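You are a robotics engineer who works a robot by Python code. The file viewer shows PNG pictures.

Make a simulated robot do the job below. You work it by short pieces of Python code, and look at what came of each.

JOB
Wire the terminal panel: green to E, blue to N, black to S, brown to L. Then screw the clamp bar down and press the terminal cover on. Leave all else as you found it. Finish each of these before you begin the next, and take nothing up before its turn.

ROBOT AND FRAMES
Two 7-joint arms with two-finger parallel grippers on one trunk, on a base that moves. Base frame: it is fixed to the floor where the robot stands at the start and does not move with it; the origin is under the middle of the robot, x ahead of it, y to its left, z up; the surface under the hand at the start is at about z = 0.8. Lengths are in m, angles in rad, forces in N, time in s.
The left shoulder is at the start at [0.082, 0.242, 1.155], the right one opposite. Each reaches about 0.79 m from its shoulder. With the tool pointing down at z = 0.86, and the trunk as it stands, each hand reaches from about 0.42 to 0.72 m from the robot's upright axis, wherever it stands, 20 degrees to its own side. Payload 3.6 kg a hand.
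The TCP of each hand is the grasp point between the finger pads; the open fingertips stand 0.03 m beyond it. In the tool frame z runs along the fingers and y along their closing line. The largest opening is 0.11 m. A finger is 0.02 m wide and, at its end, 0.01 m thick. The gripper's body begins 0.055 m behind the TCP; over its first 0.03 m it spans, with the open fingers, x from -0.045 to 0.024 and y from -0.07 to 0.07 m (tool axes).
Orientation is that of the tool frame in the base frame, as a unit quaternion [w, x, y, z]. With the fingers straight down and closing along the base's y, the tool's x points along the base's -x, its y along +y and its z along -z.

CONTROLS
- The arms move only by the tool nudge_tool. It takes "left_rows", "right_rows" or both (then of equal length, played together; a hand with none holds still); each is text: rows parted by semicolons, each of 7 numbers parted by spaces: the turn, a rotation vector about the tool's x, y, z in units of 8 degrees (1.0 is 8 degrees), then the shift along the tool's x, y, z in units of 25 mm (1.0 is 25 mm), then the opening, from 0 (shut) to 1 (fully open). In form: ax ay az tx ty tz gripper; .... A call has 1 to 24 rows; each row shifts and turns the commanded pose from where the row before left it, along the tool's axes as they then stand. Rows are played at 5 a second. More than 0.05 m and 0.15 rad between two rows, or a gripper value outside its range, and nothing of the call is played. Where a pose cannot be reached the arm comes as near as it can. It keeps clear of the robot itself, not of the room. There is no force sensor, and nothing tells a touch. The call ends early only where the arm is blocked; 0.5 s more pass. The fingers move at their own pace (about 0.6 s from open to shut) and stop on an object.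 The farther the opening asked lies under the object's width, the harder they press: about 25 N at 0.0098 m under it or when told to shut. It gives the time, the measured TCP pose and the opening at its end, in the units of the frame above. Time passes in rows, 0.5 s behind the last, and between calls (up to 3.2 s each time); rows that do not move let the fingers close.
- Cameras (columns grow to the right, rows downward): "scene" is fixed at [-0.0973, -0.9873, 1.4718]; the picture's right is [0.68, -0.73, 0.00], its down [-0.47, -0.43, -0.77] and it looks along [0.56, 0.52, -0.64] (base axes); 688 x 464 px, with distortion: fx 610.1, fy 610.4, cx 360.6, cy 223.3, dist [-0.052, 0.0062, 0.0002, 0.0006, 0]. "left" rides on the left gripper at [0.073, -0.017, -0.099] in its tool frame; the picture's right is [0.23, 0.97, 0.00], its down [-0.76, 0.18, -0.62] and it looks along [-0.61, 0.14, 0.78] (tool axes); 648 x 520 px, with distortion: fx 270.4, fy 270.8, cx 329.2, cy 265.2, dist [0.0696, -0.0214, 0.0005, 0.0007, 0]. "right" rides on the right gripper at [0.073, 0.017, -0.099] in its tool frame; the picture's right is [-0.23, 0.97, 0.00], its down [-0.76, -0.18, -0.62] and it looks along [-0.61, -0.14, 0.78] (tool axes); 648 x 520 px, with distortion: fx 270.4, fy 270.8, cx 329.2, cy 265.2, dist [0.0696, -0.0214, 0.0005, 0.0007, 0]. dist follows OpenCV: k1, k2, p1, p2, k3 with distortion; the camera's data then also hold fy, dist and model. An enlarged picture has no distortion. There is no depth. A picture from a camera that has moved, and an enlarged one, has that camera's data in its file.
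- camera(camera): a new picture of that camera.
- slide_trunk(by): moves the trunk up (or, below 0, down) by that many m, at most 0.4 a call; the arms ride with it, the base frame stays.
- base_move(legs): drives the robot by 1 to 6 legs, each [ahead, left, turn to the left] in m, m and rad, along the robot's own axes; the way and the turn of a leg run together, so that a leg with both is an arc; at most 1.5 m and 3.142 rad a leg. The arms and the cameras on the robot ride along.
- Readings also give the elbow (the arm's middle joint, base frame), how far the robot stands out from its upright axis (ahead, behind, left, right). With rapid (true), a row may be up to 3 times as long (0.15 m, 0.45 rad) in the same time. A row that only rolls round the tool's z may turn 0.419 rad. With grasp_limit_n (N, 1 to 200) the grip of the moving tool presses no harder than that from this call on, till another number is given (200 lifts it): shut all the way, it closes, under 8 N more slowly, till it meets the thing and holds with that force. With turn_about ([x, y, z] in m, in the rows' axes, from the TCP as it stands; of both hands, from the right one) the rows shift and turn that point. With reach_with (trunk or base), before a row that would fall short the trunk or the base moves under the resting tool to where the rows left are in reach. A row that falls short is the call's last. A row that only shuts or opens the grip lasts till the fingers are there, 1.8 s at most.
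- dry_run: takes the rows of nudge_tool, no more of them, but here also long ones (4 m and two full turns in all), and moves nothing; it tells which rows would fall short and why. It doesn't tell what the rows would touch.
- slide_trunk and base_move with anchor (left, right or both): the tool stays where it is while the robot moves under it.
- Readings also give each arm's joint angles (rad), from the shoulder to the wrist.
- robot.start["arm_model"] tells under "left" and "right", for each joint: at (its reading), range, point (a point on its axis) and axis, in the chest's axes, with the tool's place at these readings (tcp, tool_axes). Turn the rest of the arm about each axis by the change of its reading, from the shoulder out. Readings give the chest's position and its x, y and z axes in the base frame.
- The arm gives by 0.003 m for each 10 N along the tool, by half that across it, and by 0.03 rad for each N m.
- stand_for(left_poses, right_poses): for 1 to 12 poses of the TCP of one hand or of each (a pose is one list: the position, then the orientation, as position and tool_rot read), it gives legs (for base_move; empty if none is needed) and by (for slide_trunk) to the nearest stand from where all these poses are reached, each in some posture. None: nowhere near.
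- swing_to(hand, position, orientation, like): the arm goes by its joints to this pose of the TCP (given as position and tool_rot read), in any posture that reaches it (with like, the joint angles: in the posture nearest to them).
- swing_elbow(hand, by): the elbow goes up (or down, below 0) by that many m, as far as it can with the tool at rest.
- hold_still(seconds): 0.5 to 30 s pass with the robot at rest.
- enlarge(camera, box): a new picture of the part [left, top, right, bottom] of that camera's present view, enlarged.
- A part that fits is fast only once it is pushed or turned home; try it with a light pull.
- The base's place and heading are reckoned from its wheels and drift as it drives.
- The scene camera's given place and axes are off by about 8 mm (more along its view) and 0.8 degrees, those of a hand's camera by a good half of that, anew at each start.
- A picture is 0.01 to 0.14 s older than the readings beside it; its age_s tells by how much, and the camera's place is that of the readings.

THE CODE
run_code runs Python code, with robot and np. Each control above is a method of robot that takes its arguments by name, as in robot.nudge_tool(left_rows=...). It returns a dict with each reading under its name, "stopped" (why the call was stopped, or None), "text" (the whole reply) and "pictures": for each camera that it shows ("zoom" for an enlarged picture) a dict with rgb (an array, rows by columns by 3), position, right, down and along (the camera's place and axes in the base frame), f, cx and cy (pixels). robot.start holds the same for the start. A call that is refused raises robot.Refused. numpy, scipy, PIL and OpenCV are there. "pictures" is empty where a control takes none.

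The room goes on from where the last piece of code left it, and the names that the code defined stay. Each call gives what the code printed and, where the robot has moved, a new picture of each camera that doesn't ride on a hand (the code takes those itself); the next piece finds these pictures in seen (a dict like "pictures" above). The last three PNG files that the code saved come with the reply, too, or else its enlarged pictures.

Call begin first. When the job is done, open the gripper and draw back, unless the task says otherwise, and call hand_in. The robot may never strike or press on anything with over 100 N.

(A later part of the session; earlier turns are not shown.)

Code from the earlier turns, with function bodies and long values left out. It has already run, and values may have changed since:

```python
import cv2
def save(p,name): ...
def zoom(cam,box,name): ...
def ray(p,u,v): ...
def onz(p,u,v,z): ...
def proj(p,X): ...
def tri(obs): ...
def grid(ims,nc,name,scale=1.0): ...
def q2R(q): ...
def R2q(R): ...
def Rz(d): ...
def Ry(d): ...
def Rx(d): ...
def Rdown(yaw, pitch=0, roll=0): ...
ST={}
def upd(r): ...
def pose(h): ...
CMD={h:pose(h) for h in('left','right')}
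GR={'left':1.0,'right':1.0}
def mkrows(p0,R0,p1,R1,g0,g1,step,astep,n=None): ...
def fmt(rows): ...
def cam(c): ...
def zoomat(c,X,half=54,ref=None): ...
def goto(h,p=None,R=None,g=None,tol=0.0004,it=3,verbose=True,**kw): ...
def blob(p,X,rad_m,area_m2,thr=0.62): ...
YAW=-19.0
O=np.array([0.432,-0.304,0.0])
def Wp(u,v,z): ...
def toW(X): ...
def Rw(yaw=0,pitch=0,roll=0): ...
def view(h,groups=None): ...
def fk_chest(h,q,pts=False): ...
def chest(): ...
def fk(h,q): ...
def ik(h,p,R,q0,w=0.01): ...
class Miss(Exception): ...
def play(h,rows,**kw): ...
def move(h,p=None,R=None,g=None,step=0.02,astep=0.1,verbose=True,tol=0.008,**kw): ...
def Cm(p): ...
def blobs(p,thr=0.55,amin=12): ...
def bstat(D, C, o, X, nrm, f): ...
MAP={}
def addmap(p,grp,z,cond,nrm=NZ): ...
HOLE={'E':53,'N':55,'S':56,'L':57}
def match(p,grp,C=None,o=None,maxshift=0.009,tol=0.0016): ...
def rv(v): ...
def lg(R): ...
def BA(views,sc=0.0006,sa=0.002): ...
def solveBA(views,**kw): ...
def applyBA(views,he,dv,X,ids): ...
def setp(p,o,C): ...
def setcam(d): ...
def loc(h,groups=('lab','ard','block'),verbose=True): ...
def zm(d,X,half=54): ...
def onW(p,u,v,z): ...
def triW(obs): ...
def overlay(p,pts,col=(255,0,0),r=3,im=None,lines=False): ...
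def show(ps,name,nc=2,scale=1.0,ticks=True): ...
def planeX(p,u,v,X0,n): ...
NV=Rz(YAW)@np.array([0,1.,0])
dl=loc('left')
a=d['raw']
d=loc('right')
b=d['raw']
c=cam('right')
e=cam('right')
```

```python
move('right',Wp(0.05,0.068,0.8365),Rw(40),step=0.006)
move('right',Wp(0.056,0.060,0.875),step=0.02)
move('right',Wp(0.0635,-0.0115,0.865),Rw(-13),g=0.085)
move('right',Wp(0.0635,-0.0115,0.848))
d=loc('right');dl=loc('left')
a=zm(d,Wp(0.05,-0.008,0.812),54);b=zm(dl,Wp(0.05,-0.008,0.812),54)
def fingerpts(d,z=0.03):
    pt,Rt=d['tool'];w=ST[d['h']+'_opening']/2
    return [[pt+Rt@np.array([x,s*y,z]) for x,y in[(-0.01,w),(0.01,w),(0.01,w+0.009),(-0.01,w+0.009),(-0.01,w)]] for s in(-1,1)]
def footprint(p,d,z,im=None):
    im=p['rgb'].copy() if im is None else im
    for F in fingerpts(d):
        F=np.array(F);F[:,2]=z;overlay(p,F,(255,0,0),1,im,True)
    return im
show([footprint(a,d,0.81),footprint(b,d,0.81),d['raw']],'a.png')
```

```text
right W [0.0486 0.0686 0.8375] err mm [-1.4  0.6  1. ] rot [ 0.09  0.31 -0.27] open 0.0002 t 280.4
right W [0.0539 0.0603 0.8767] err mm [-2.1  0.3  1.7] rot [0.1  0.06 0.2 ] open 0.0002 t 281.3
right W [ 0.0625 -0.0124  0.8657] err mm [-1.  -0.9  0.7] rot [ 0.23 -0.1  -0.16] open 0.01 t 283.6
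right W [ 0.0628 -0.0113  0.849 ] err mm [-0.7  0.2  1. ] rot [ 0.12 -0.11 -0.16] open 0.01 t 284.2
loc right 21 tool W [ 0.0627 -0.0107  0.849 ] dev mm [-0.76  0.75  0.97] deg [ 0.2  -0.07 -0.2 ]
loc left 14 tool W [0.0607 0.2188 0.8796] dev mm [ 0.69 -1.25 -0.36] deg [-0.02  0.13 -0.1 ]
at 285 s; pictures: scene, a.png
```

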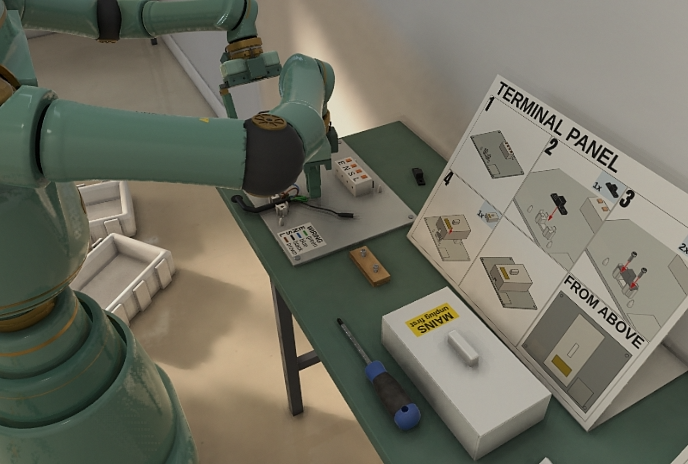

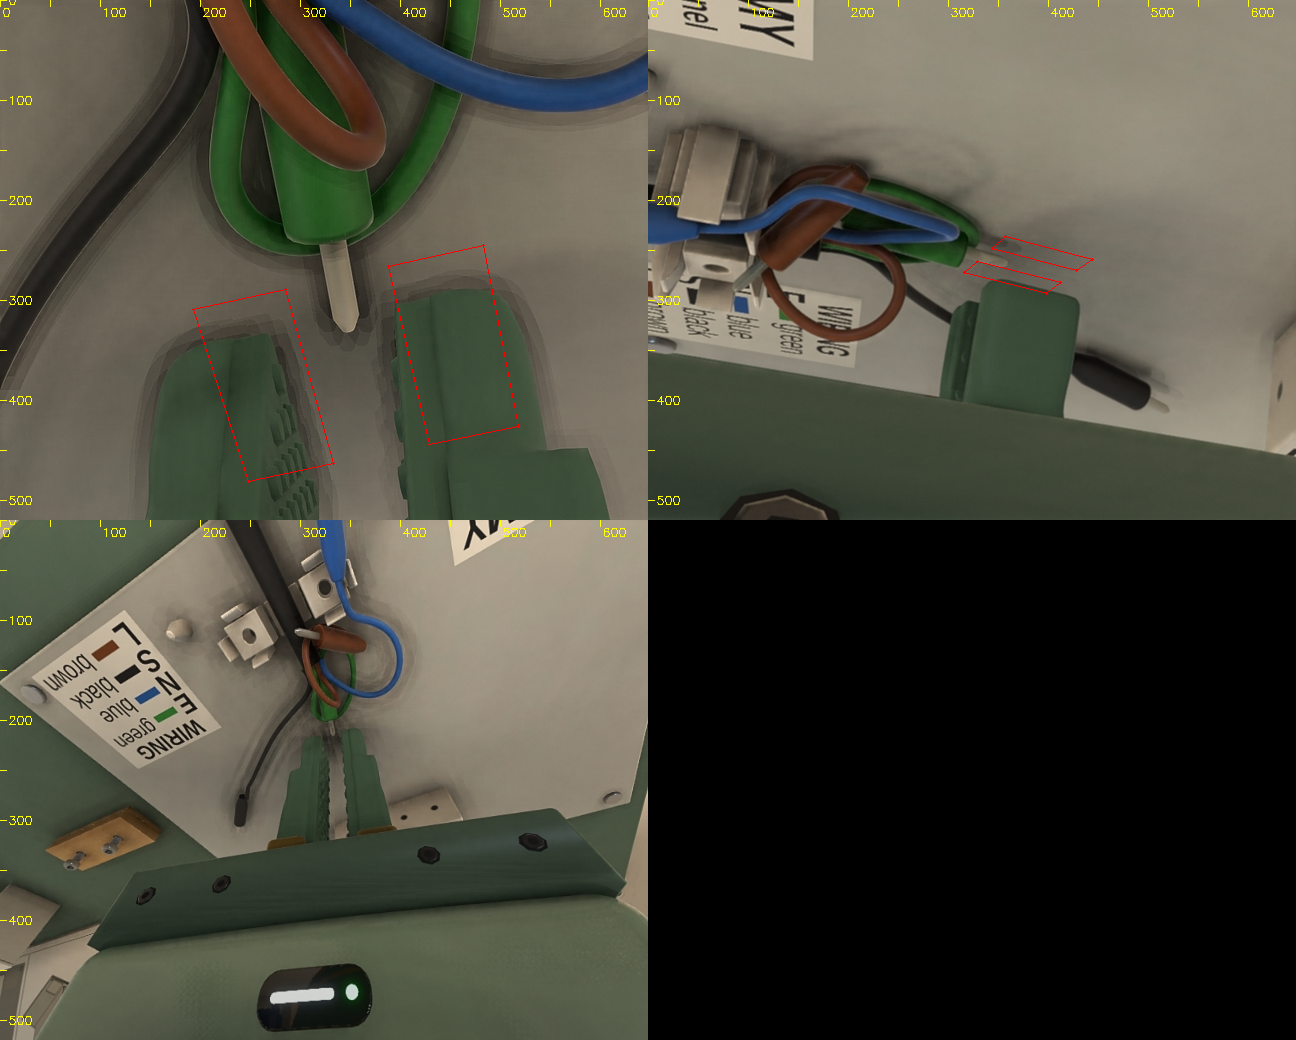

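```python
def grip(h,g,n=1,**kw):
    GR[h]=g;r=play(h,[[0,0,0,0,0,0,g]]*n,**kw);print('open',ST[h+'_opening']);return r
def snap(X,half=54,hs=('right','left')):
    out=[]
    for h in hs:
        d=loc(h,verbose=(h=='right'));out.append(zm(d,X,half));LAST[h]=d
    return out
LAST={}
move('right',Wp(0.0625,-0.0116,0.8358),step=0.004)
grip('right',0.0,3)
s1=snap(Wp(0.05,-0.008,0.812))
move('right',Wp(0.0775,-0.014,0.839),step=0.003)
s2=snap(Wp(0.055,-0.008,0.812))
show(s1+s2,'a.png')
```

```text
right W [ 0.0615 -0.013   0.8369] err mm [-1.  -1.4  1.1] rot [ 0.23 -0.1  -0.16] open 0.01 t 289.1
open 0.0017
loc right 19 tool W [ 0.0619 -0.0107  0.8367] dev mm [-0.61  0.88  0.92] deg [ 0.19 -0.07 -0.16]
right W [ 0.0743 -0.0141  0.8387] err mm [-3.2 -0.1 -0.3] rot [ 0.12 -0.11 -0.16] open 0.0017 t 292.0
loc right 21 tool W [ 0.0765 -0.0131  0.8401] dev mm [-1.03  0.87  1.08] deg [ 0.16 -0.04 -0.18]
at 292 s; pictures: scene, a.png
```

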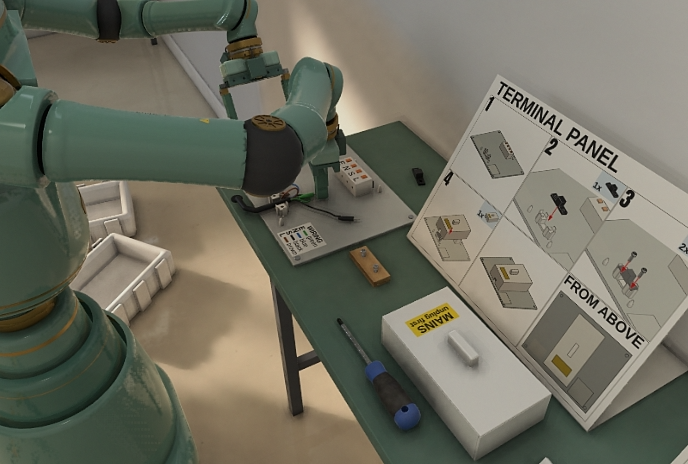

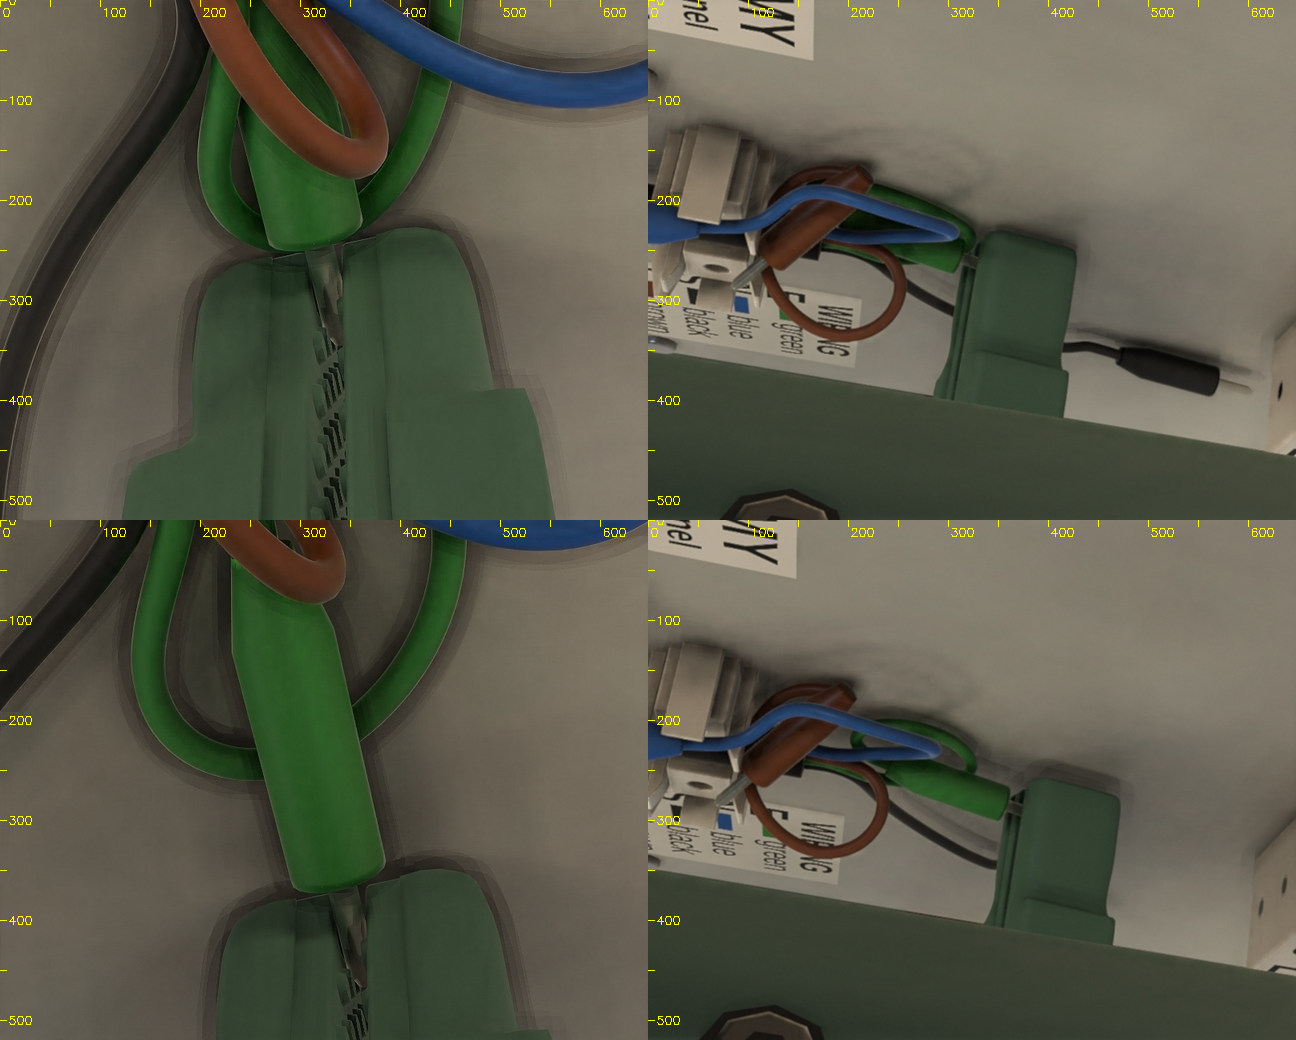

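```python
move('right',Wp(0.090,-0.012,0.840),Rw(-7),step=0.003)
s1=snap(Wp(0.055,-0.005,0.812),70)
move('right',Wp(0.105,-0.006,0.840),Rw(0),step=0.003)
s2=snap(Wp(0.065,-0.005,0.812),70)
show(s1+s2,'a.png')
```

```text
right W [ 0.0867 -0.0114  0.8419] err mm [-3.3  0.6  1.9] rot [ 0.14 -0.22 -0.02] open 0.0017 t 296.9
loc right 17 tool W [ 0.0882 -0.0104  0.8415] dev mm [-1.79  1.56  1.52] deg [-0.07 -0.22 -0.05]
right W [ 0.1032 -0.0043  0.8398] err mm [-1.8  1.7 -0.2] rot [-0.15  0.21 -0.11] open 0.0017 t 299.0
loc right 12 tool W [ 0.1034 -0.0043  0.8403] dev mm [-1.59  1.66  0.27] deg [-0.07  0.19 -0.12]
at 300 s; pictures: scene, a.png
```

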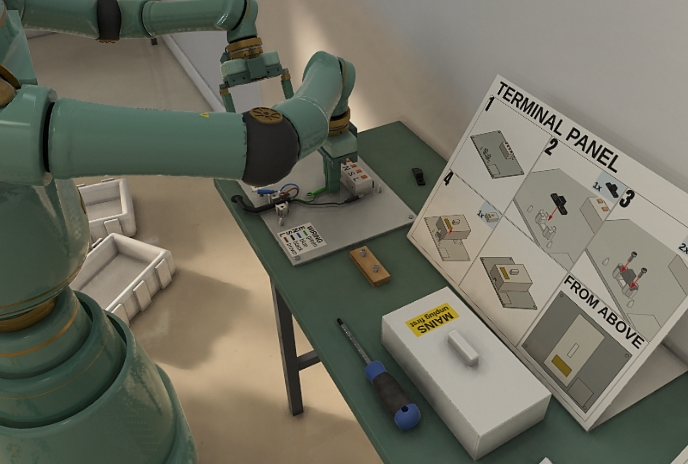

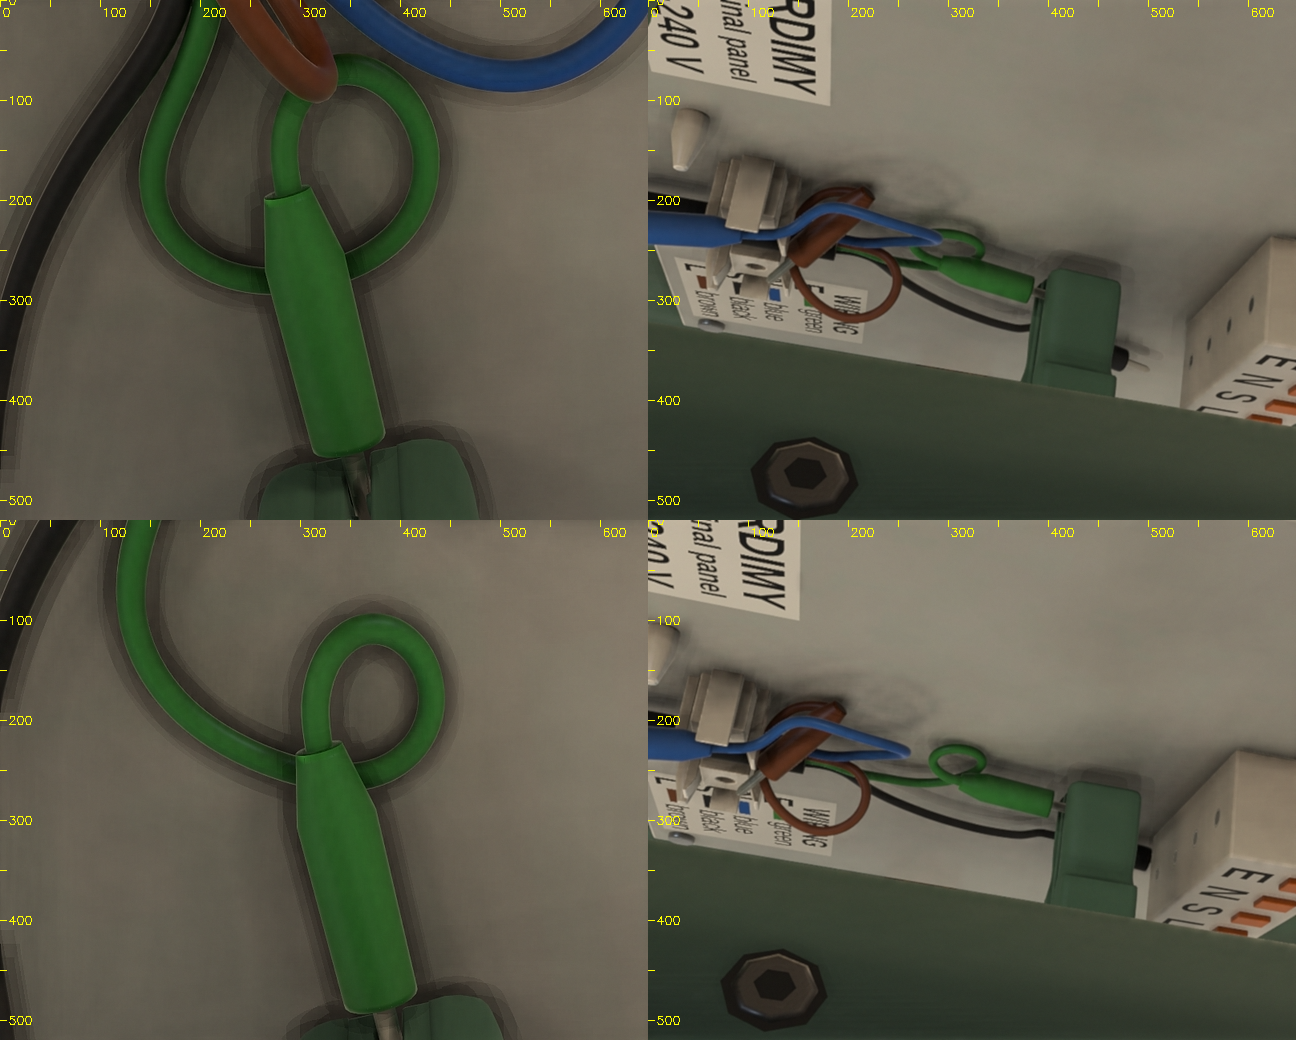

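```python
move('left',Wp(0.06,0.22,0.90),Rw(-90,35))
move('right',Wp(0.100,-0.004,0.865),Rw(0),step=0.004)
s1=snap(Wp(0.055,-0.005,0.825),80)
move('right',Wp(0.112,-0.002,0.880),Rw(0),step=0.003)
s2=snap(Wp(0.065,-0.005,0.835),80)
show(s1+s2,'a.png')
```

```text
left W [0.0584 0.2184 0.9001] err mm [-1.6 -1.6  0.1] rot [-0.11 -0.15 -0.07] open 0.1098 t 303.4
right W [ 0.0999 -0.0051  0.8639] err mm [-0.1 -1.1 -1.1] rot [-0.15  0.21 -0.11] open 0.0017 t 305.3
loc right 13 tool W [ 0.0991 -0.0038  0.8652] dev mm [-0.91  0.23  0.24] deg [-0.11  0.08 -0.12]
right W [ 0.1105 -0.0006  0.8787] err mm [-1.5  1.4 -1.3] rot [-0.15  0.21 -0.11] open 0.0017 t 307.5
loc right 12 tool W [ 0.1106 -0.0003  0.8799] dev mm [-1.37  1.74 -0.13] deg [-0.1   0.09 -0.12]
at 308 s; pictures: scene, a.png
```

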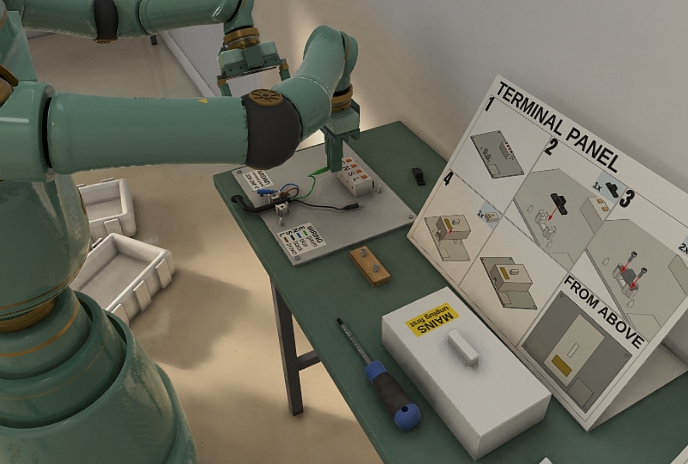

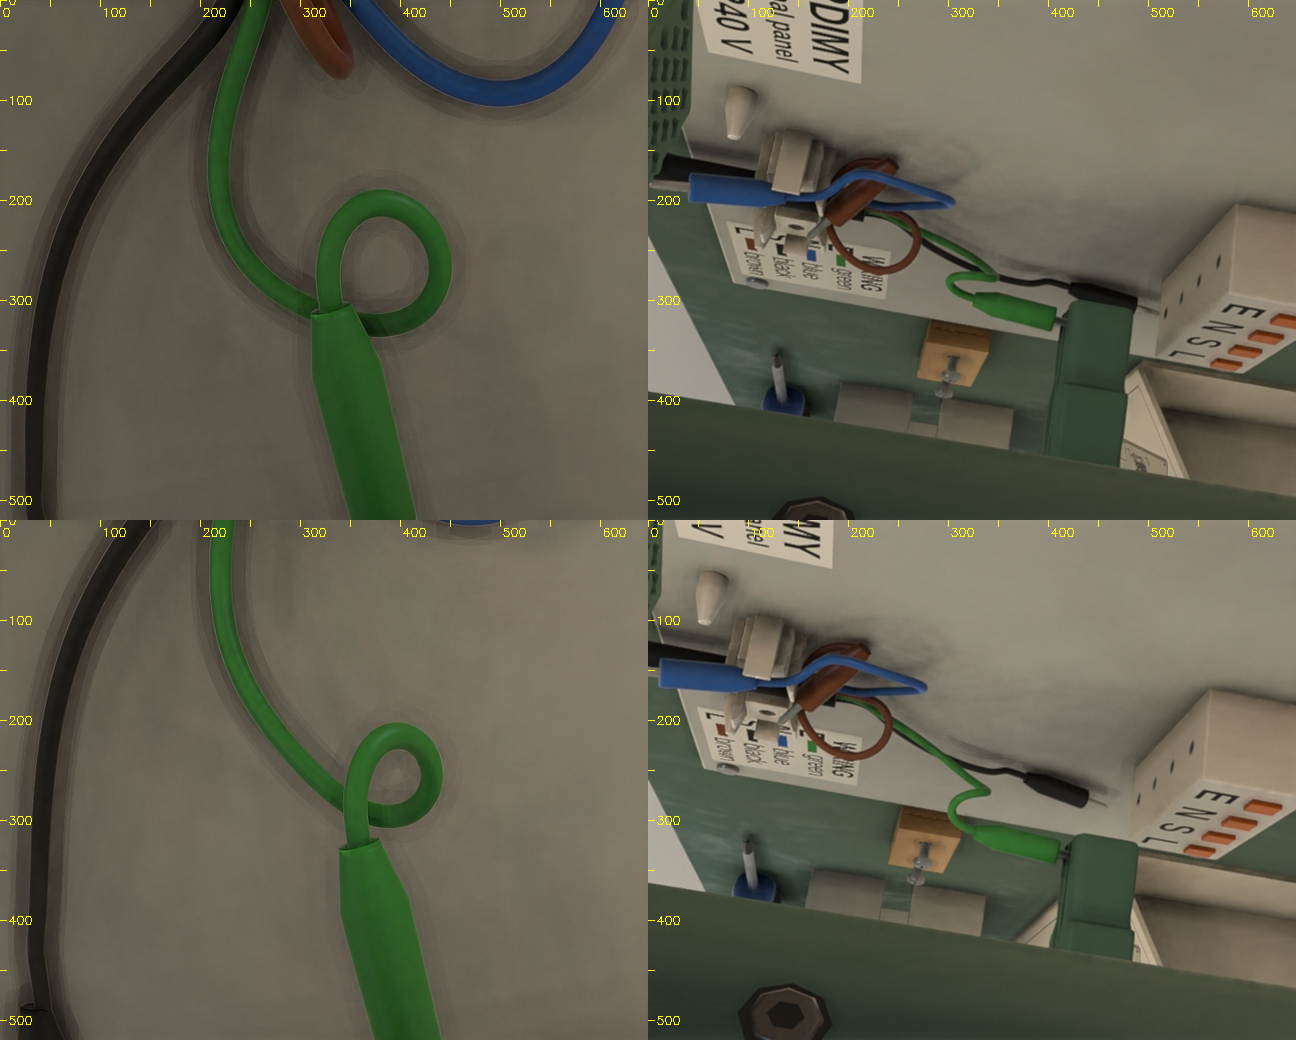

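```python
def about(h,pt,dyaw,shift=(0,0,0),**kw):
    p,R=CMD[h];n=max(1,int(np.ceil(abs(dyaw)/6)));rows=[];sh=Rz(YAW)@np.array(shift,float)
    pa,Ra=p,R
    for i in range(1,n+1):
        Q=Rz(dyaw*i/n);pb=pt+Q@(p-pt)+sh*i/n;Rb=Q@R
        rows+=mkrows(pa,Ra,pb,Rb,GR[h],GR[h],0.03,0.14);pa,Ra=pb,Rb
    CMD[h]=(pa,Ra);return play(h,rows,**kw)
about('right',Wp(0.07,0,0.85),-60,(0.006,0.0,0.008))
s1=snap(Wp(0.065,-0.005,0.835),80)
move('right',CMD['right'][0]+Rz(YAW)@np.array([0.008,0,0.007]),step=0.003)
s2=snap(Wp(0.065,-0.005,0.835),80)
show(s1+s2,'a.png')
```

```text
loc right 27 tool W [ 0.0934 -0.037   0.8881] dev mm [-1.82  0.42  0.05] deg [-0.06  0.13  0.03]
right W [ 0.1022 -0.0351  0.8951] err mm [-1.1  2.2  0.1] rot [-0.03  0.25  0.12] open 0.0017 t 315.3
loc right 21 tool W [ 0.1027 -0.0361  0.8955] dev mm [-0.6   1.29  0.47] deg [-0.05  0.18  0.17]
at 316 s; pictures: scene, a.png
```

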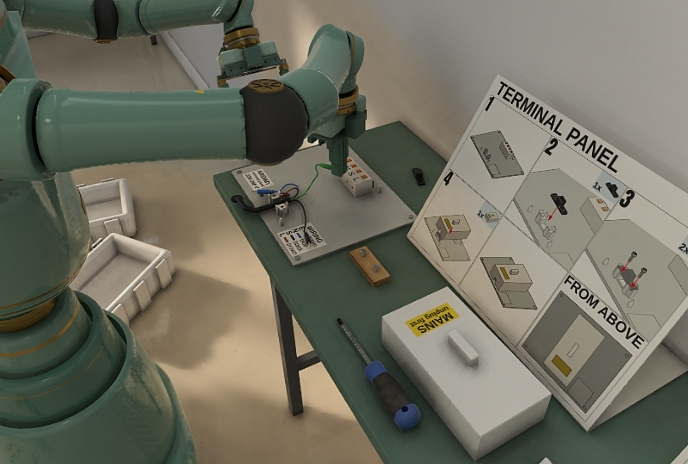

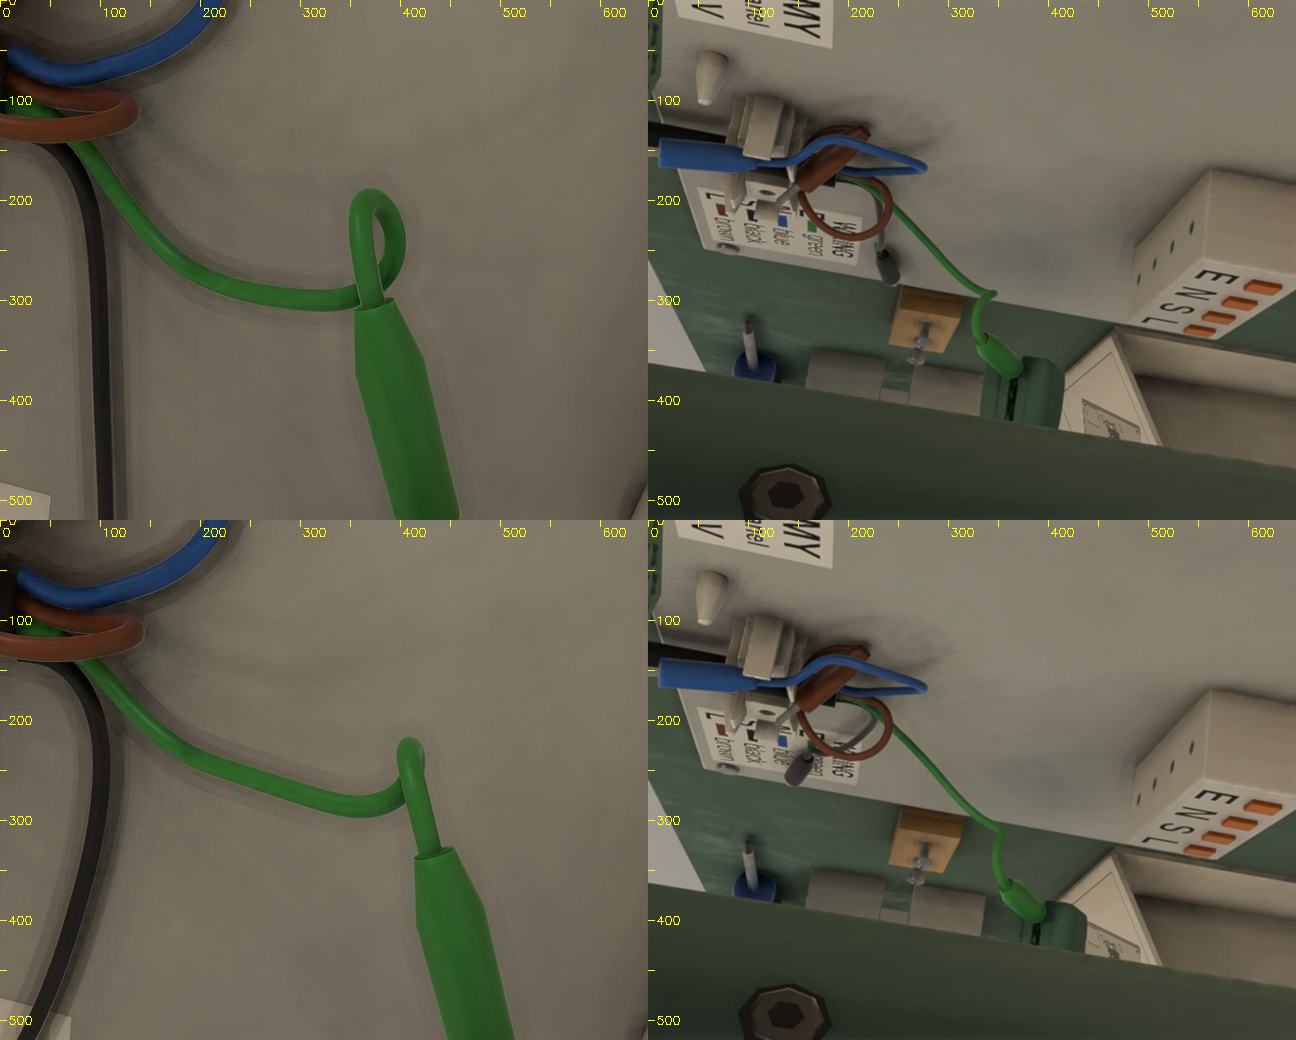

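```python
ROOT={'green':Wp(0.019,-0.0033,0.816),'blue':Wp(0.019,0.003,0.816),'black':Wp(0.019,-0.007,0.816),'brown':Wp(0.019,0.0,0.816)}
# rear of the sleeve in the tool frame
REAR=np.array([0.041,0,0.027])
def rear_pose(root,dist,az,el,yaw,pitch=0):
    dvec=Rz(YAW+az)@Ry(-el)@np.array([dist,0,0]);R=Rw(yaw,pitch);return root+dvec-R@REAR,R
p,R=CMD['right'];print(toW(p+R@REAR),np.linalg.norm(p+R@REAR-ROOT['green']))
def path(h,poses,step=0.006,astep=0.1,**kw):
    rows=[];pa,Ra=CMD[h]
    for pb,Rb in poses:
        rows+=mkrows(pa,Ra,np.array(pb),Rb,GR[h],GR[h],step,astep);pa,Ra=np.array(pb),Rb
    CMD[h]=(pa,Ra);return play(h,rows,**kw)
path('right',[rear_pose(ROOT['green'],0.083+0.002*i,3,37,-60+15*i) for i in range(1,5)])
s1=snap(Wp(0.065,-0.005,0.835),80)
path('right',[rear_pose(ROOT['green'],0.091,3+9*i,37-3*i,9*i) for i in range(1,5)])
s2=snap(Wp(0.065,0.02,0.835),90)
show(s1+s2,'a.png')
```

```text
[ 0.0828 -0.0019  0.868 ] 0.08229463911671935
loc right 6 tool W [0.1311 0.0012 0.8986] dev mm [-1.51  0.65  0.83] deg [-0.1   0.12  0.11]
loc right 8 tool W [0.1148 0.0743 0.8821] dev mm [-1.42  1.6   0.69] deg [ 0.02  0.1  -0.07]
at 326 s; pictures: scene, a.png
```

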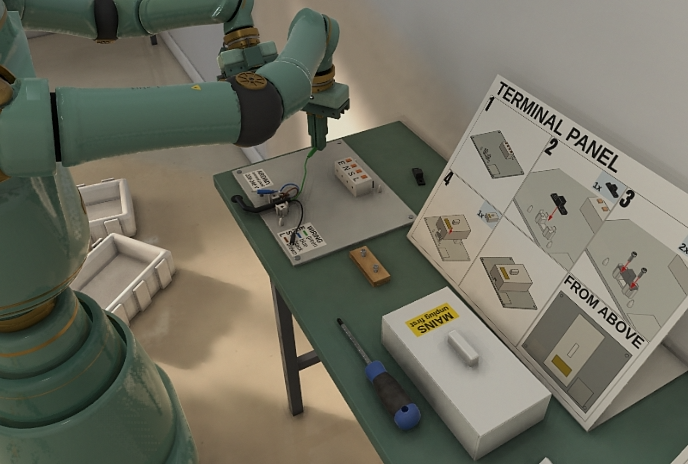

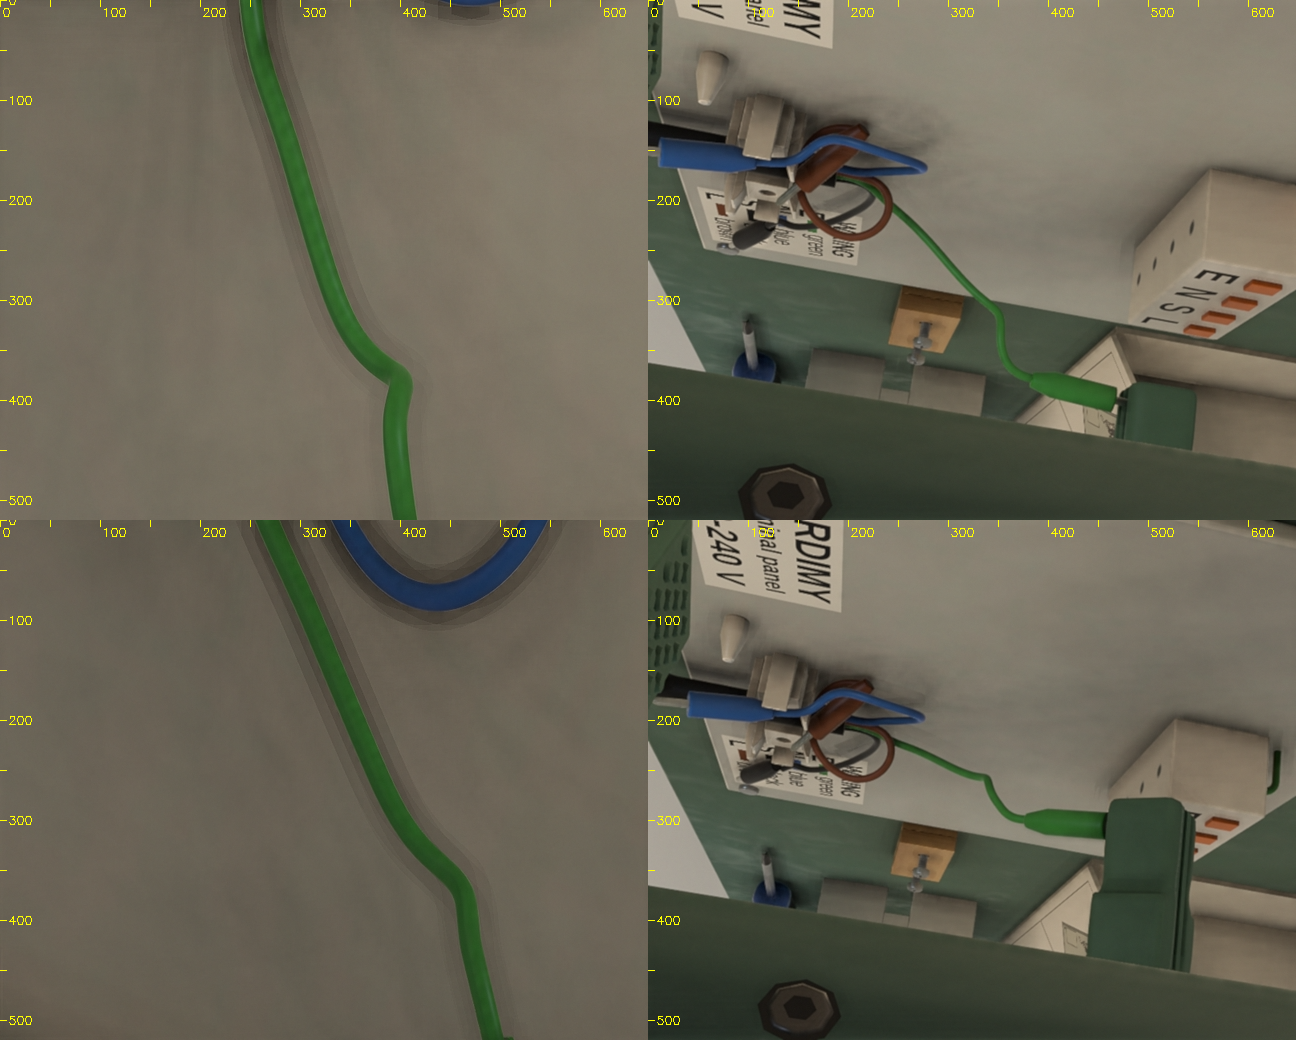

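```python
p,R=rear_pose(ROOT['green'],0.091,39,0,36);p[2]=0.8358
move('right',p,R,step=0.006)
s1=snap(Wp(0.09,0.055,0.812),70)
grip('right',0.13,1)
c1=cam('right')
s2=snap(Wp(0.09,0.055,0.812),70)
show(s1+s2,'a.png')
```

```text
right W [0.1225 0.0794 0.8351] err mm [-0.4  1.3 -0.7] rot [-0.15  0.05  0.02] open 0.0017 t 331.5
loc right 8 tool W [0.121  0.0797 0.8367] dev mm [-1.92  1.63  0.87] deg [-0.17 -0.04 -0.03]
open 0.0145
loc right 8 tool W [0.1216 0.0793 0.8367] dev mm [-1.3   1.28  0.86] deg [-0.14 -0.03 -0.06]
at 333 s; pictures: scene, a.png
```

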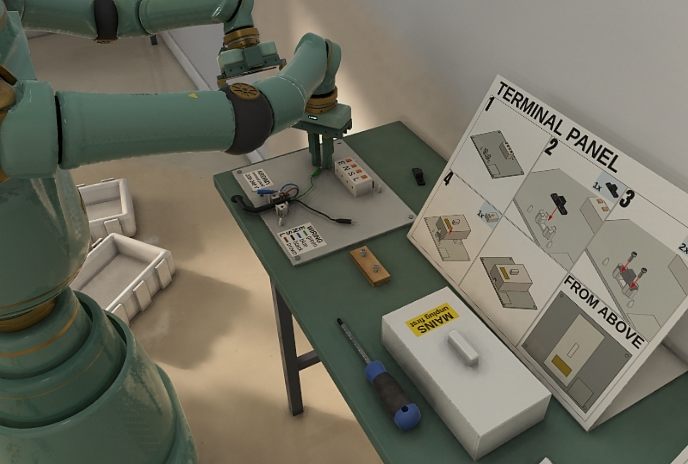

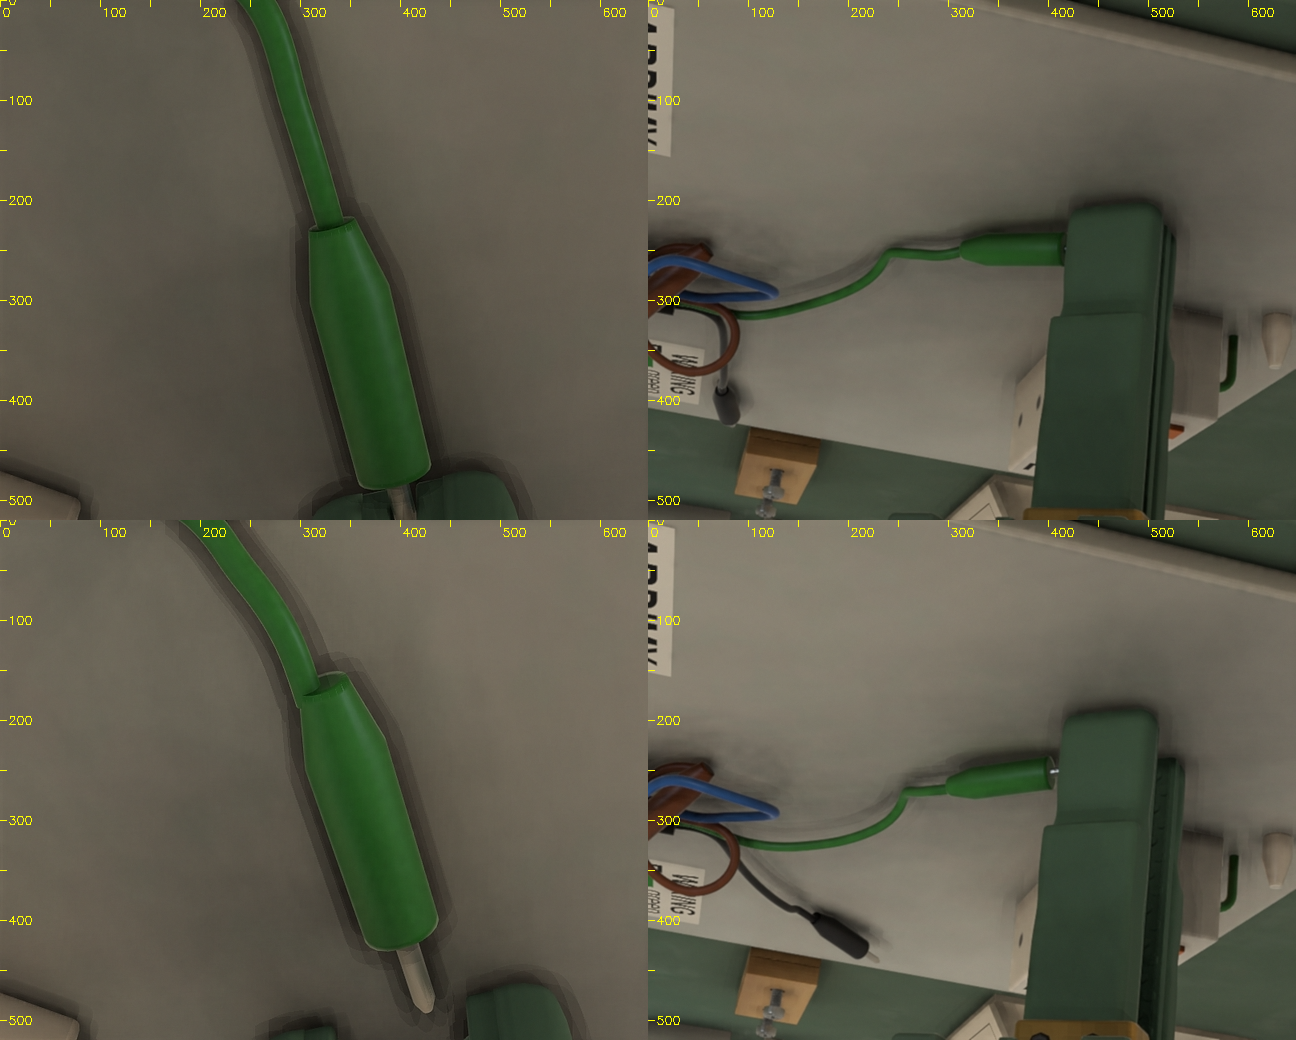

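```python
def cmask(rgb,col):
    f=cv2.GaussianBlur(rgb,(0,0),0.8).astype(np.float32)+1;r,g,b=f[...,0],f[...,1],f[...,2]
    if col=='green': return (g>1.6*r)&(g>1.9*b)
    if col=='blue': return (b>1.6*r)&(b>1.25*g)
    if col=='brown': return (r>1.55*g)&(r>2*b)&(r<150)
    if col=='black': return (f.max(2)<58)&(f.max(2)<1.3*f.min(2))
def ortho(p,z,c,size=0.16,res=0.00025):
    n=int(size/res);ii,jj=np.meshgrid(np.arange(n),np.arange(n),indexing='ij')
    U=c[0]+(n/2-ii)*res;V=c[1]+(n/2-jj)*res
    X=O+np.stack([U,V,np.full(U.shape,z)],-1).reshape(-1,3)@Rz(YAW).T
    uv=proj(p,X).reshape(n,n,2).astype(np.float32)
    return cv2.remap(p['rgb'],uv[...,0],uv[...,1],cv2.INTER_LINEAR,borderValue=(128,128,128)),U,V
def findsleeve(p,col,c=(0.06,0),size=0.26,z=0.8105,res=0.0004):
    im,U,V=ortho(p,z,c,size,res);m=cmask(im,col).astype(np.uint8)
    m=cv2.morphologyEx(m,cv2.MORPH_CLOSE,np.ones((3,3),np.uint8))
    k=int(0.0056/res)|1;mo=cv2.morphologyEx(m,cv2.MORPH_OPEN,cv2.getStructuringElement(cv2.MORPH_ELLIPSE,(k,k)))
    n,lab,st,ce=cv2.connectedComponentsWithStats(mo);best=None
    for i in range(1,n):
        a=st[i,4]*res*res
        if not(90e-6<a<380e-6): continue
        P=np.stack([U[lab==i],V[lab==i]],1);cc=P.mean(0)
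        if col=='black' and cc[0]<0.022 and abs(cc[1])<0.015: continue
        w,e=np.linalg.eigh(np.cov(P.T));ax=e[:,1]
        if w[1]<3*w[0]: continue
        t=(P-cc)@ax
        if t.max()+t.min()>0: pass
        # the front is the end without wire
        Pw=np.stack([U[m>0],V[m>0]],1)
        cnt=[np.sum(np.linalg.norm(Pw-(cc+ax*x),axis=1)<0.004) for x in(t.max()+0.0055,t.min()-0.0055)]
        if cnt[0]>cnt[1]: ax=-ax;t=-t
        sc=abs(a-210e-6)
        if best is None or sc<best[0]: best=(sc,cc+ax*t.max(),np.degrees(np.arctan2(ax[1],ax[0])),t.max()-t.min(),a)
    if best is not None:
        fr=best[1];cv2.circle(im,(int(len(U)/2-(fr[1]-c[1])/res),int(len(U)/2-(fr[0]-c[0])/res)),3,(255,0,0),-1)
    return (None if best is None else best[1:]),im
d=loc('right');ims=[]
for i in range(6):
    p=zm(d,Wp(0.08,0.05,0.81),130);f,im=findsleeve(p,'green',(0.08,0.05),0.16);print(f);ims.append(im);upd(robot.hold_still(seconds=0.5))
grid(ims,3,'a.png')
```

```text
loc right 8 tool W [0.1216 0.0794 0.8366] dev mm [-1.31  1.31  0.85] deg [-0.15 -0.02 -0.06]
(array([0.1046, 0.0695]), np.float64(36.32395418525713), np.float64(0.02584721193223664), np.float64(0.00017664000000000002))
(array([0.1014, 0.0718]), np.float64(39.414715257838125), np.float64(0.024175246059501287), np.float64(0.00016528000000000002))
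None
(array([0.1091, 0.065 ]), np.float64(31.37360459499473), np.float64(0.025314015657507252), np.float64(0.00017248000000000003))
(array([0.109 , 0.0651]), np.float64(31.47734387088582), np.float64(0.026546299525584814), np.float64(0.00018048000000000003))
(array([0.109 , 0.0652]), np.float64(31.257580433021566), np.float64(0.025997788271045652), np.float64(0.00017664000000000002))
at 340 s; pictures: scene, a.png
```

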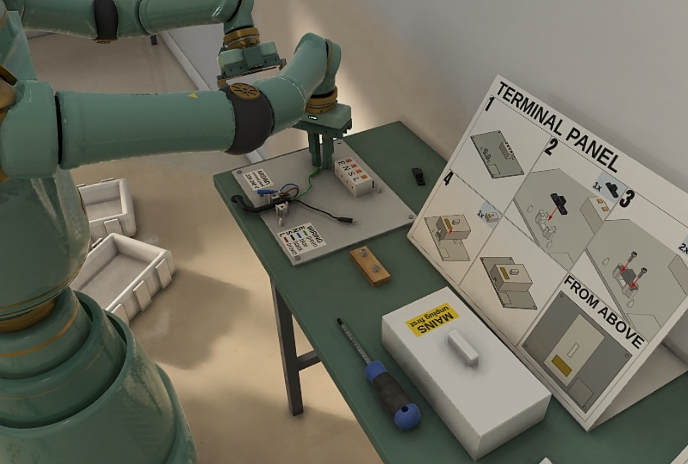

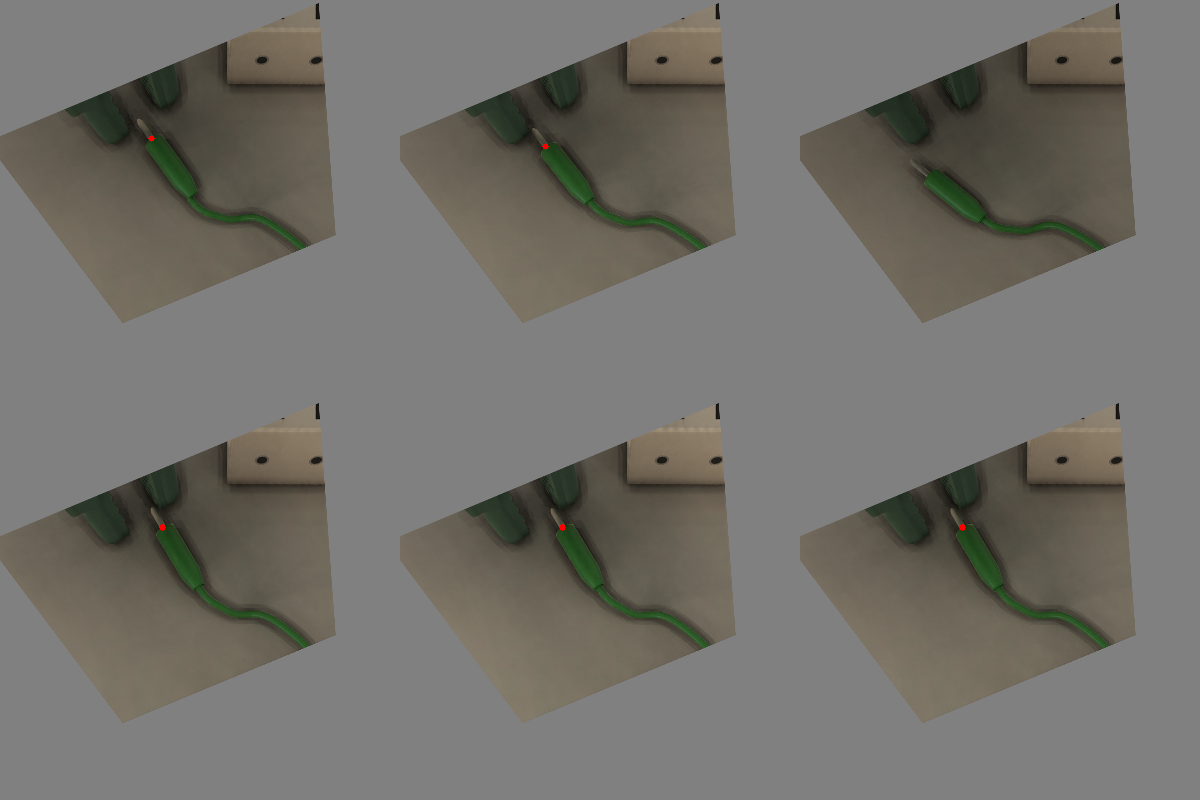

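```python
DEV=np.array([-0.001,0.001,0.0009])   # camera-measured minus commanded, W axes
def grasp_pose(f,back=0.0145,z=0.8358):
    fr,yaw=f[0],f[1];a=np.radians(yaw)
    return Wp(fr[0]-back*np.cos(a)-DEV[0],fr[1]-back*np.sin(a)-DEV[1],z),Rw(yaw)
def toolpt(d,X): return d['tool'][1].T@(X-d['tool'][0])
p=zm(d,Wp(0.08,0.05,0.81),130);f,im=findsleeve(p,'green',(0.08,0.05),0.16);print(f)
pg,Rg=grasp_pose((f[0],34))
GR['right']=0.28
rows=[[0,0,0,0,0,0,0.28]]+mkrows(*CMD['right'],pg,Rg,0.28,0.28,0.012,0.1)+[[0,0,0,0,0,0,0.28]];CMD['right']=(pg,Rg)
play('right',rows)
c1=cam('right')
grip('right',0.0,3,grasp_limit_n=20)
s2=snap(CMD['right'][0]-[0,0,0.026],54)
show([c1,cam('right')]+s2,'a.png')
```

```text
(array([0.1078, 0.0661]), np.float64(29.859905074274888), np.float64(0.02619747758486978), np.float64(0.00018096000000000003))
open 0.0072
loc right 15 tool W [0.0948 0.0586 0.8371] dev mm [-1.94  1.64  1.29] deg [-0.07 -0.11 -0.18]
at 346 s; pictures: scene, a.png
```

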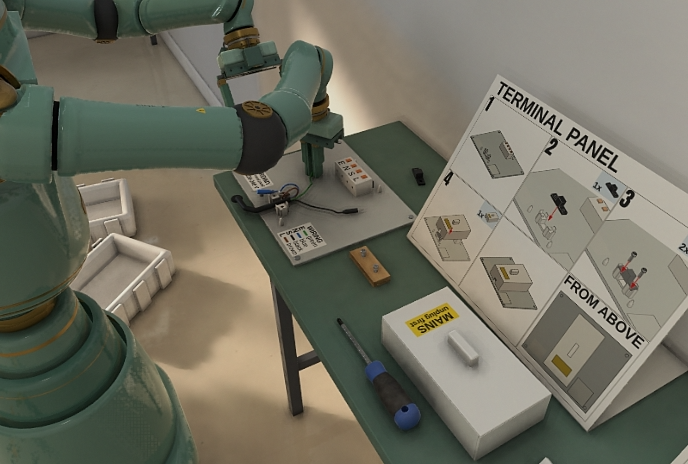

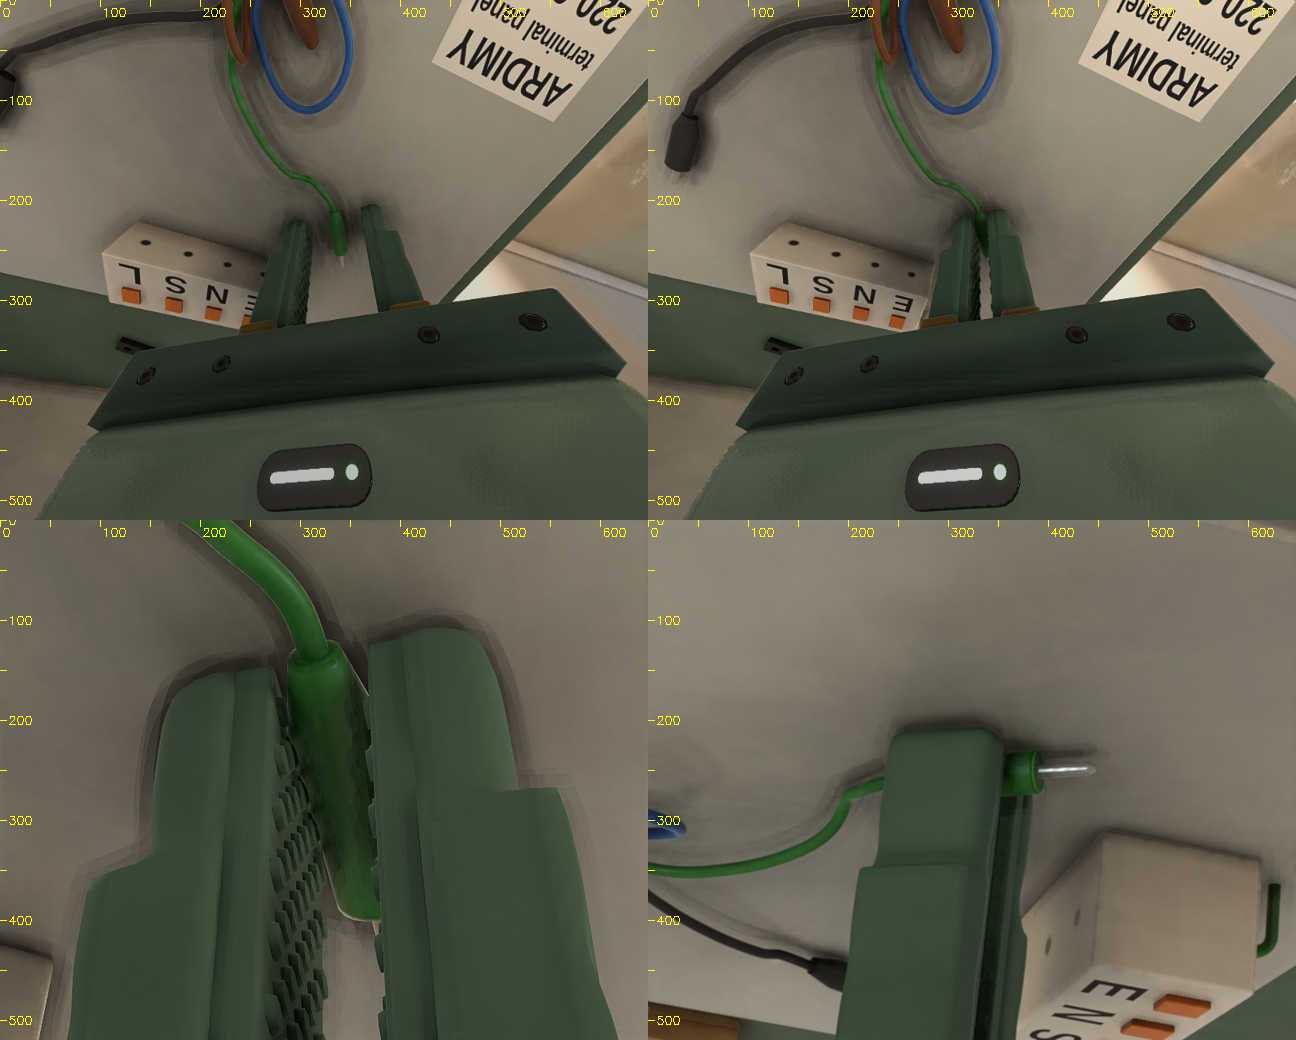

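```python
dR,dL=LAST['right'],LAST['left']
def intool(p,u,v,d):
    pt,Rt=d['tool'];return Rt.T@(planeX(p,u,v,pt,Rt[:,1])-pt)
print('tip',intool(s2[1],447,250,dR),'front',intool(s2[1],388,252,dR))
HP={k:toW(MAP[i]['X']) for k,i in HOLE.items()};print(HP)
TIP=np.array([-0.0235,0,0.0265])
move('right',CMD['right'][0]+[0,0,0.0115],step=0.004)
def tip_pose(u,v,z,R=None):
    R=Rw(0) if R is None else R
    return Wp(*(np.array([u,v,z])-DEV))-R@TIP,R
path('right',[tip_pose(0.120,HP['E'][1],HP['E'][2])],step=0.005)
move('left',Wp(0.09,0.19,0.89),Rw(-90,60))
move('left',Wp(0.09,0.14,0.862),Rw(-90,60))
d=loc('right');dl=loc('left')
a=zm(d,Wp(*HP['E']),54);b=zm(dl,Wp(*HP['E']),54)
show([d['raw'],dl['raw'],overlay(a,[Wp(*h) for h in HP.values()],r=1),overlay(b,[Wp(*h) for h in HP.values()],r=1)],'a.png')
```

```text
tip [-0.0253  0.      0.0262] front [-0.014   0.      0.0265]
{'E': array([0.1283, 0.0273, 0.822 ]), 'N': array([0.1282, 0.0074, 0.822 ]), 'S': array([ 0.1281, -0.0124,  0.822 ]), 'L': array([ 0.1281, -0.0323,  0.822 ])}
right W [0.0949 0.0586 0.8477] err mm [-1.9  1.6  0.4] rot [-0.05 -0.15 -0.07] open 0.0072 t 350.5
left W [0.09   0.1901 0.8897] err mm [ 0.   0.1 -0.3] rot [-0.03  0.12 -0.16] open 0.1098 t 353.8
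left W [0.0899 0.1391 0.8625] err mm [-0.1 -0.9  0.5] rot [ 0.13  0.08 -0.11] open 0.1098 t 354.8
loc right 2 tool W [0.0969 0.027  0.8475] dev mm [-0.62  0.66 -0.09] deg [-0.02  0.07  0.  ]
loc left 12 tool W [0.0891 0.1381 0.8625] dev mm [-0.94 -1.94  0.48] deg [ 0.09  0.14 -0.09]
at 355 s; pictures: scene, a.png
```

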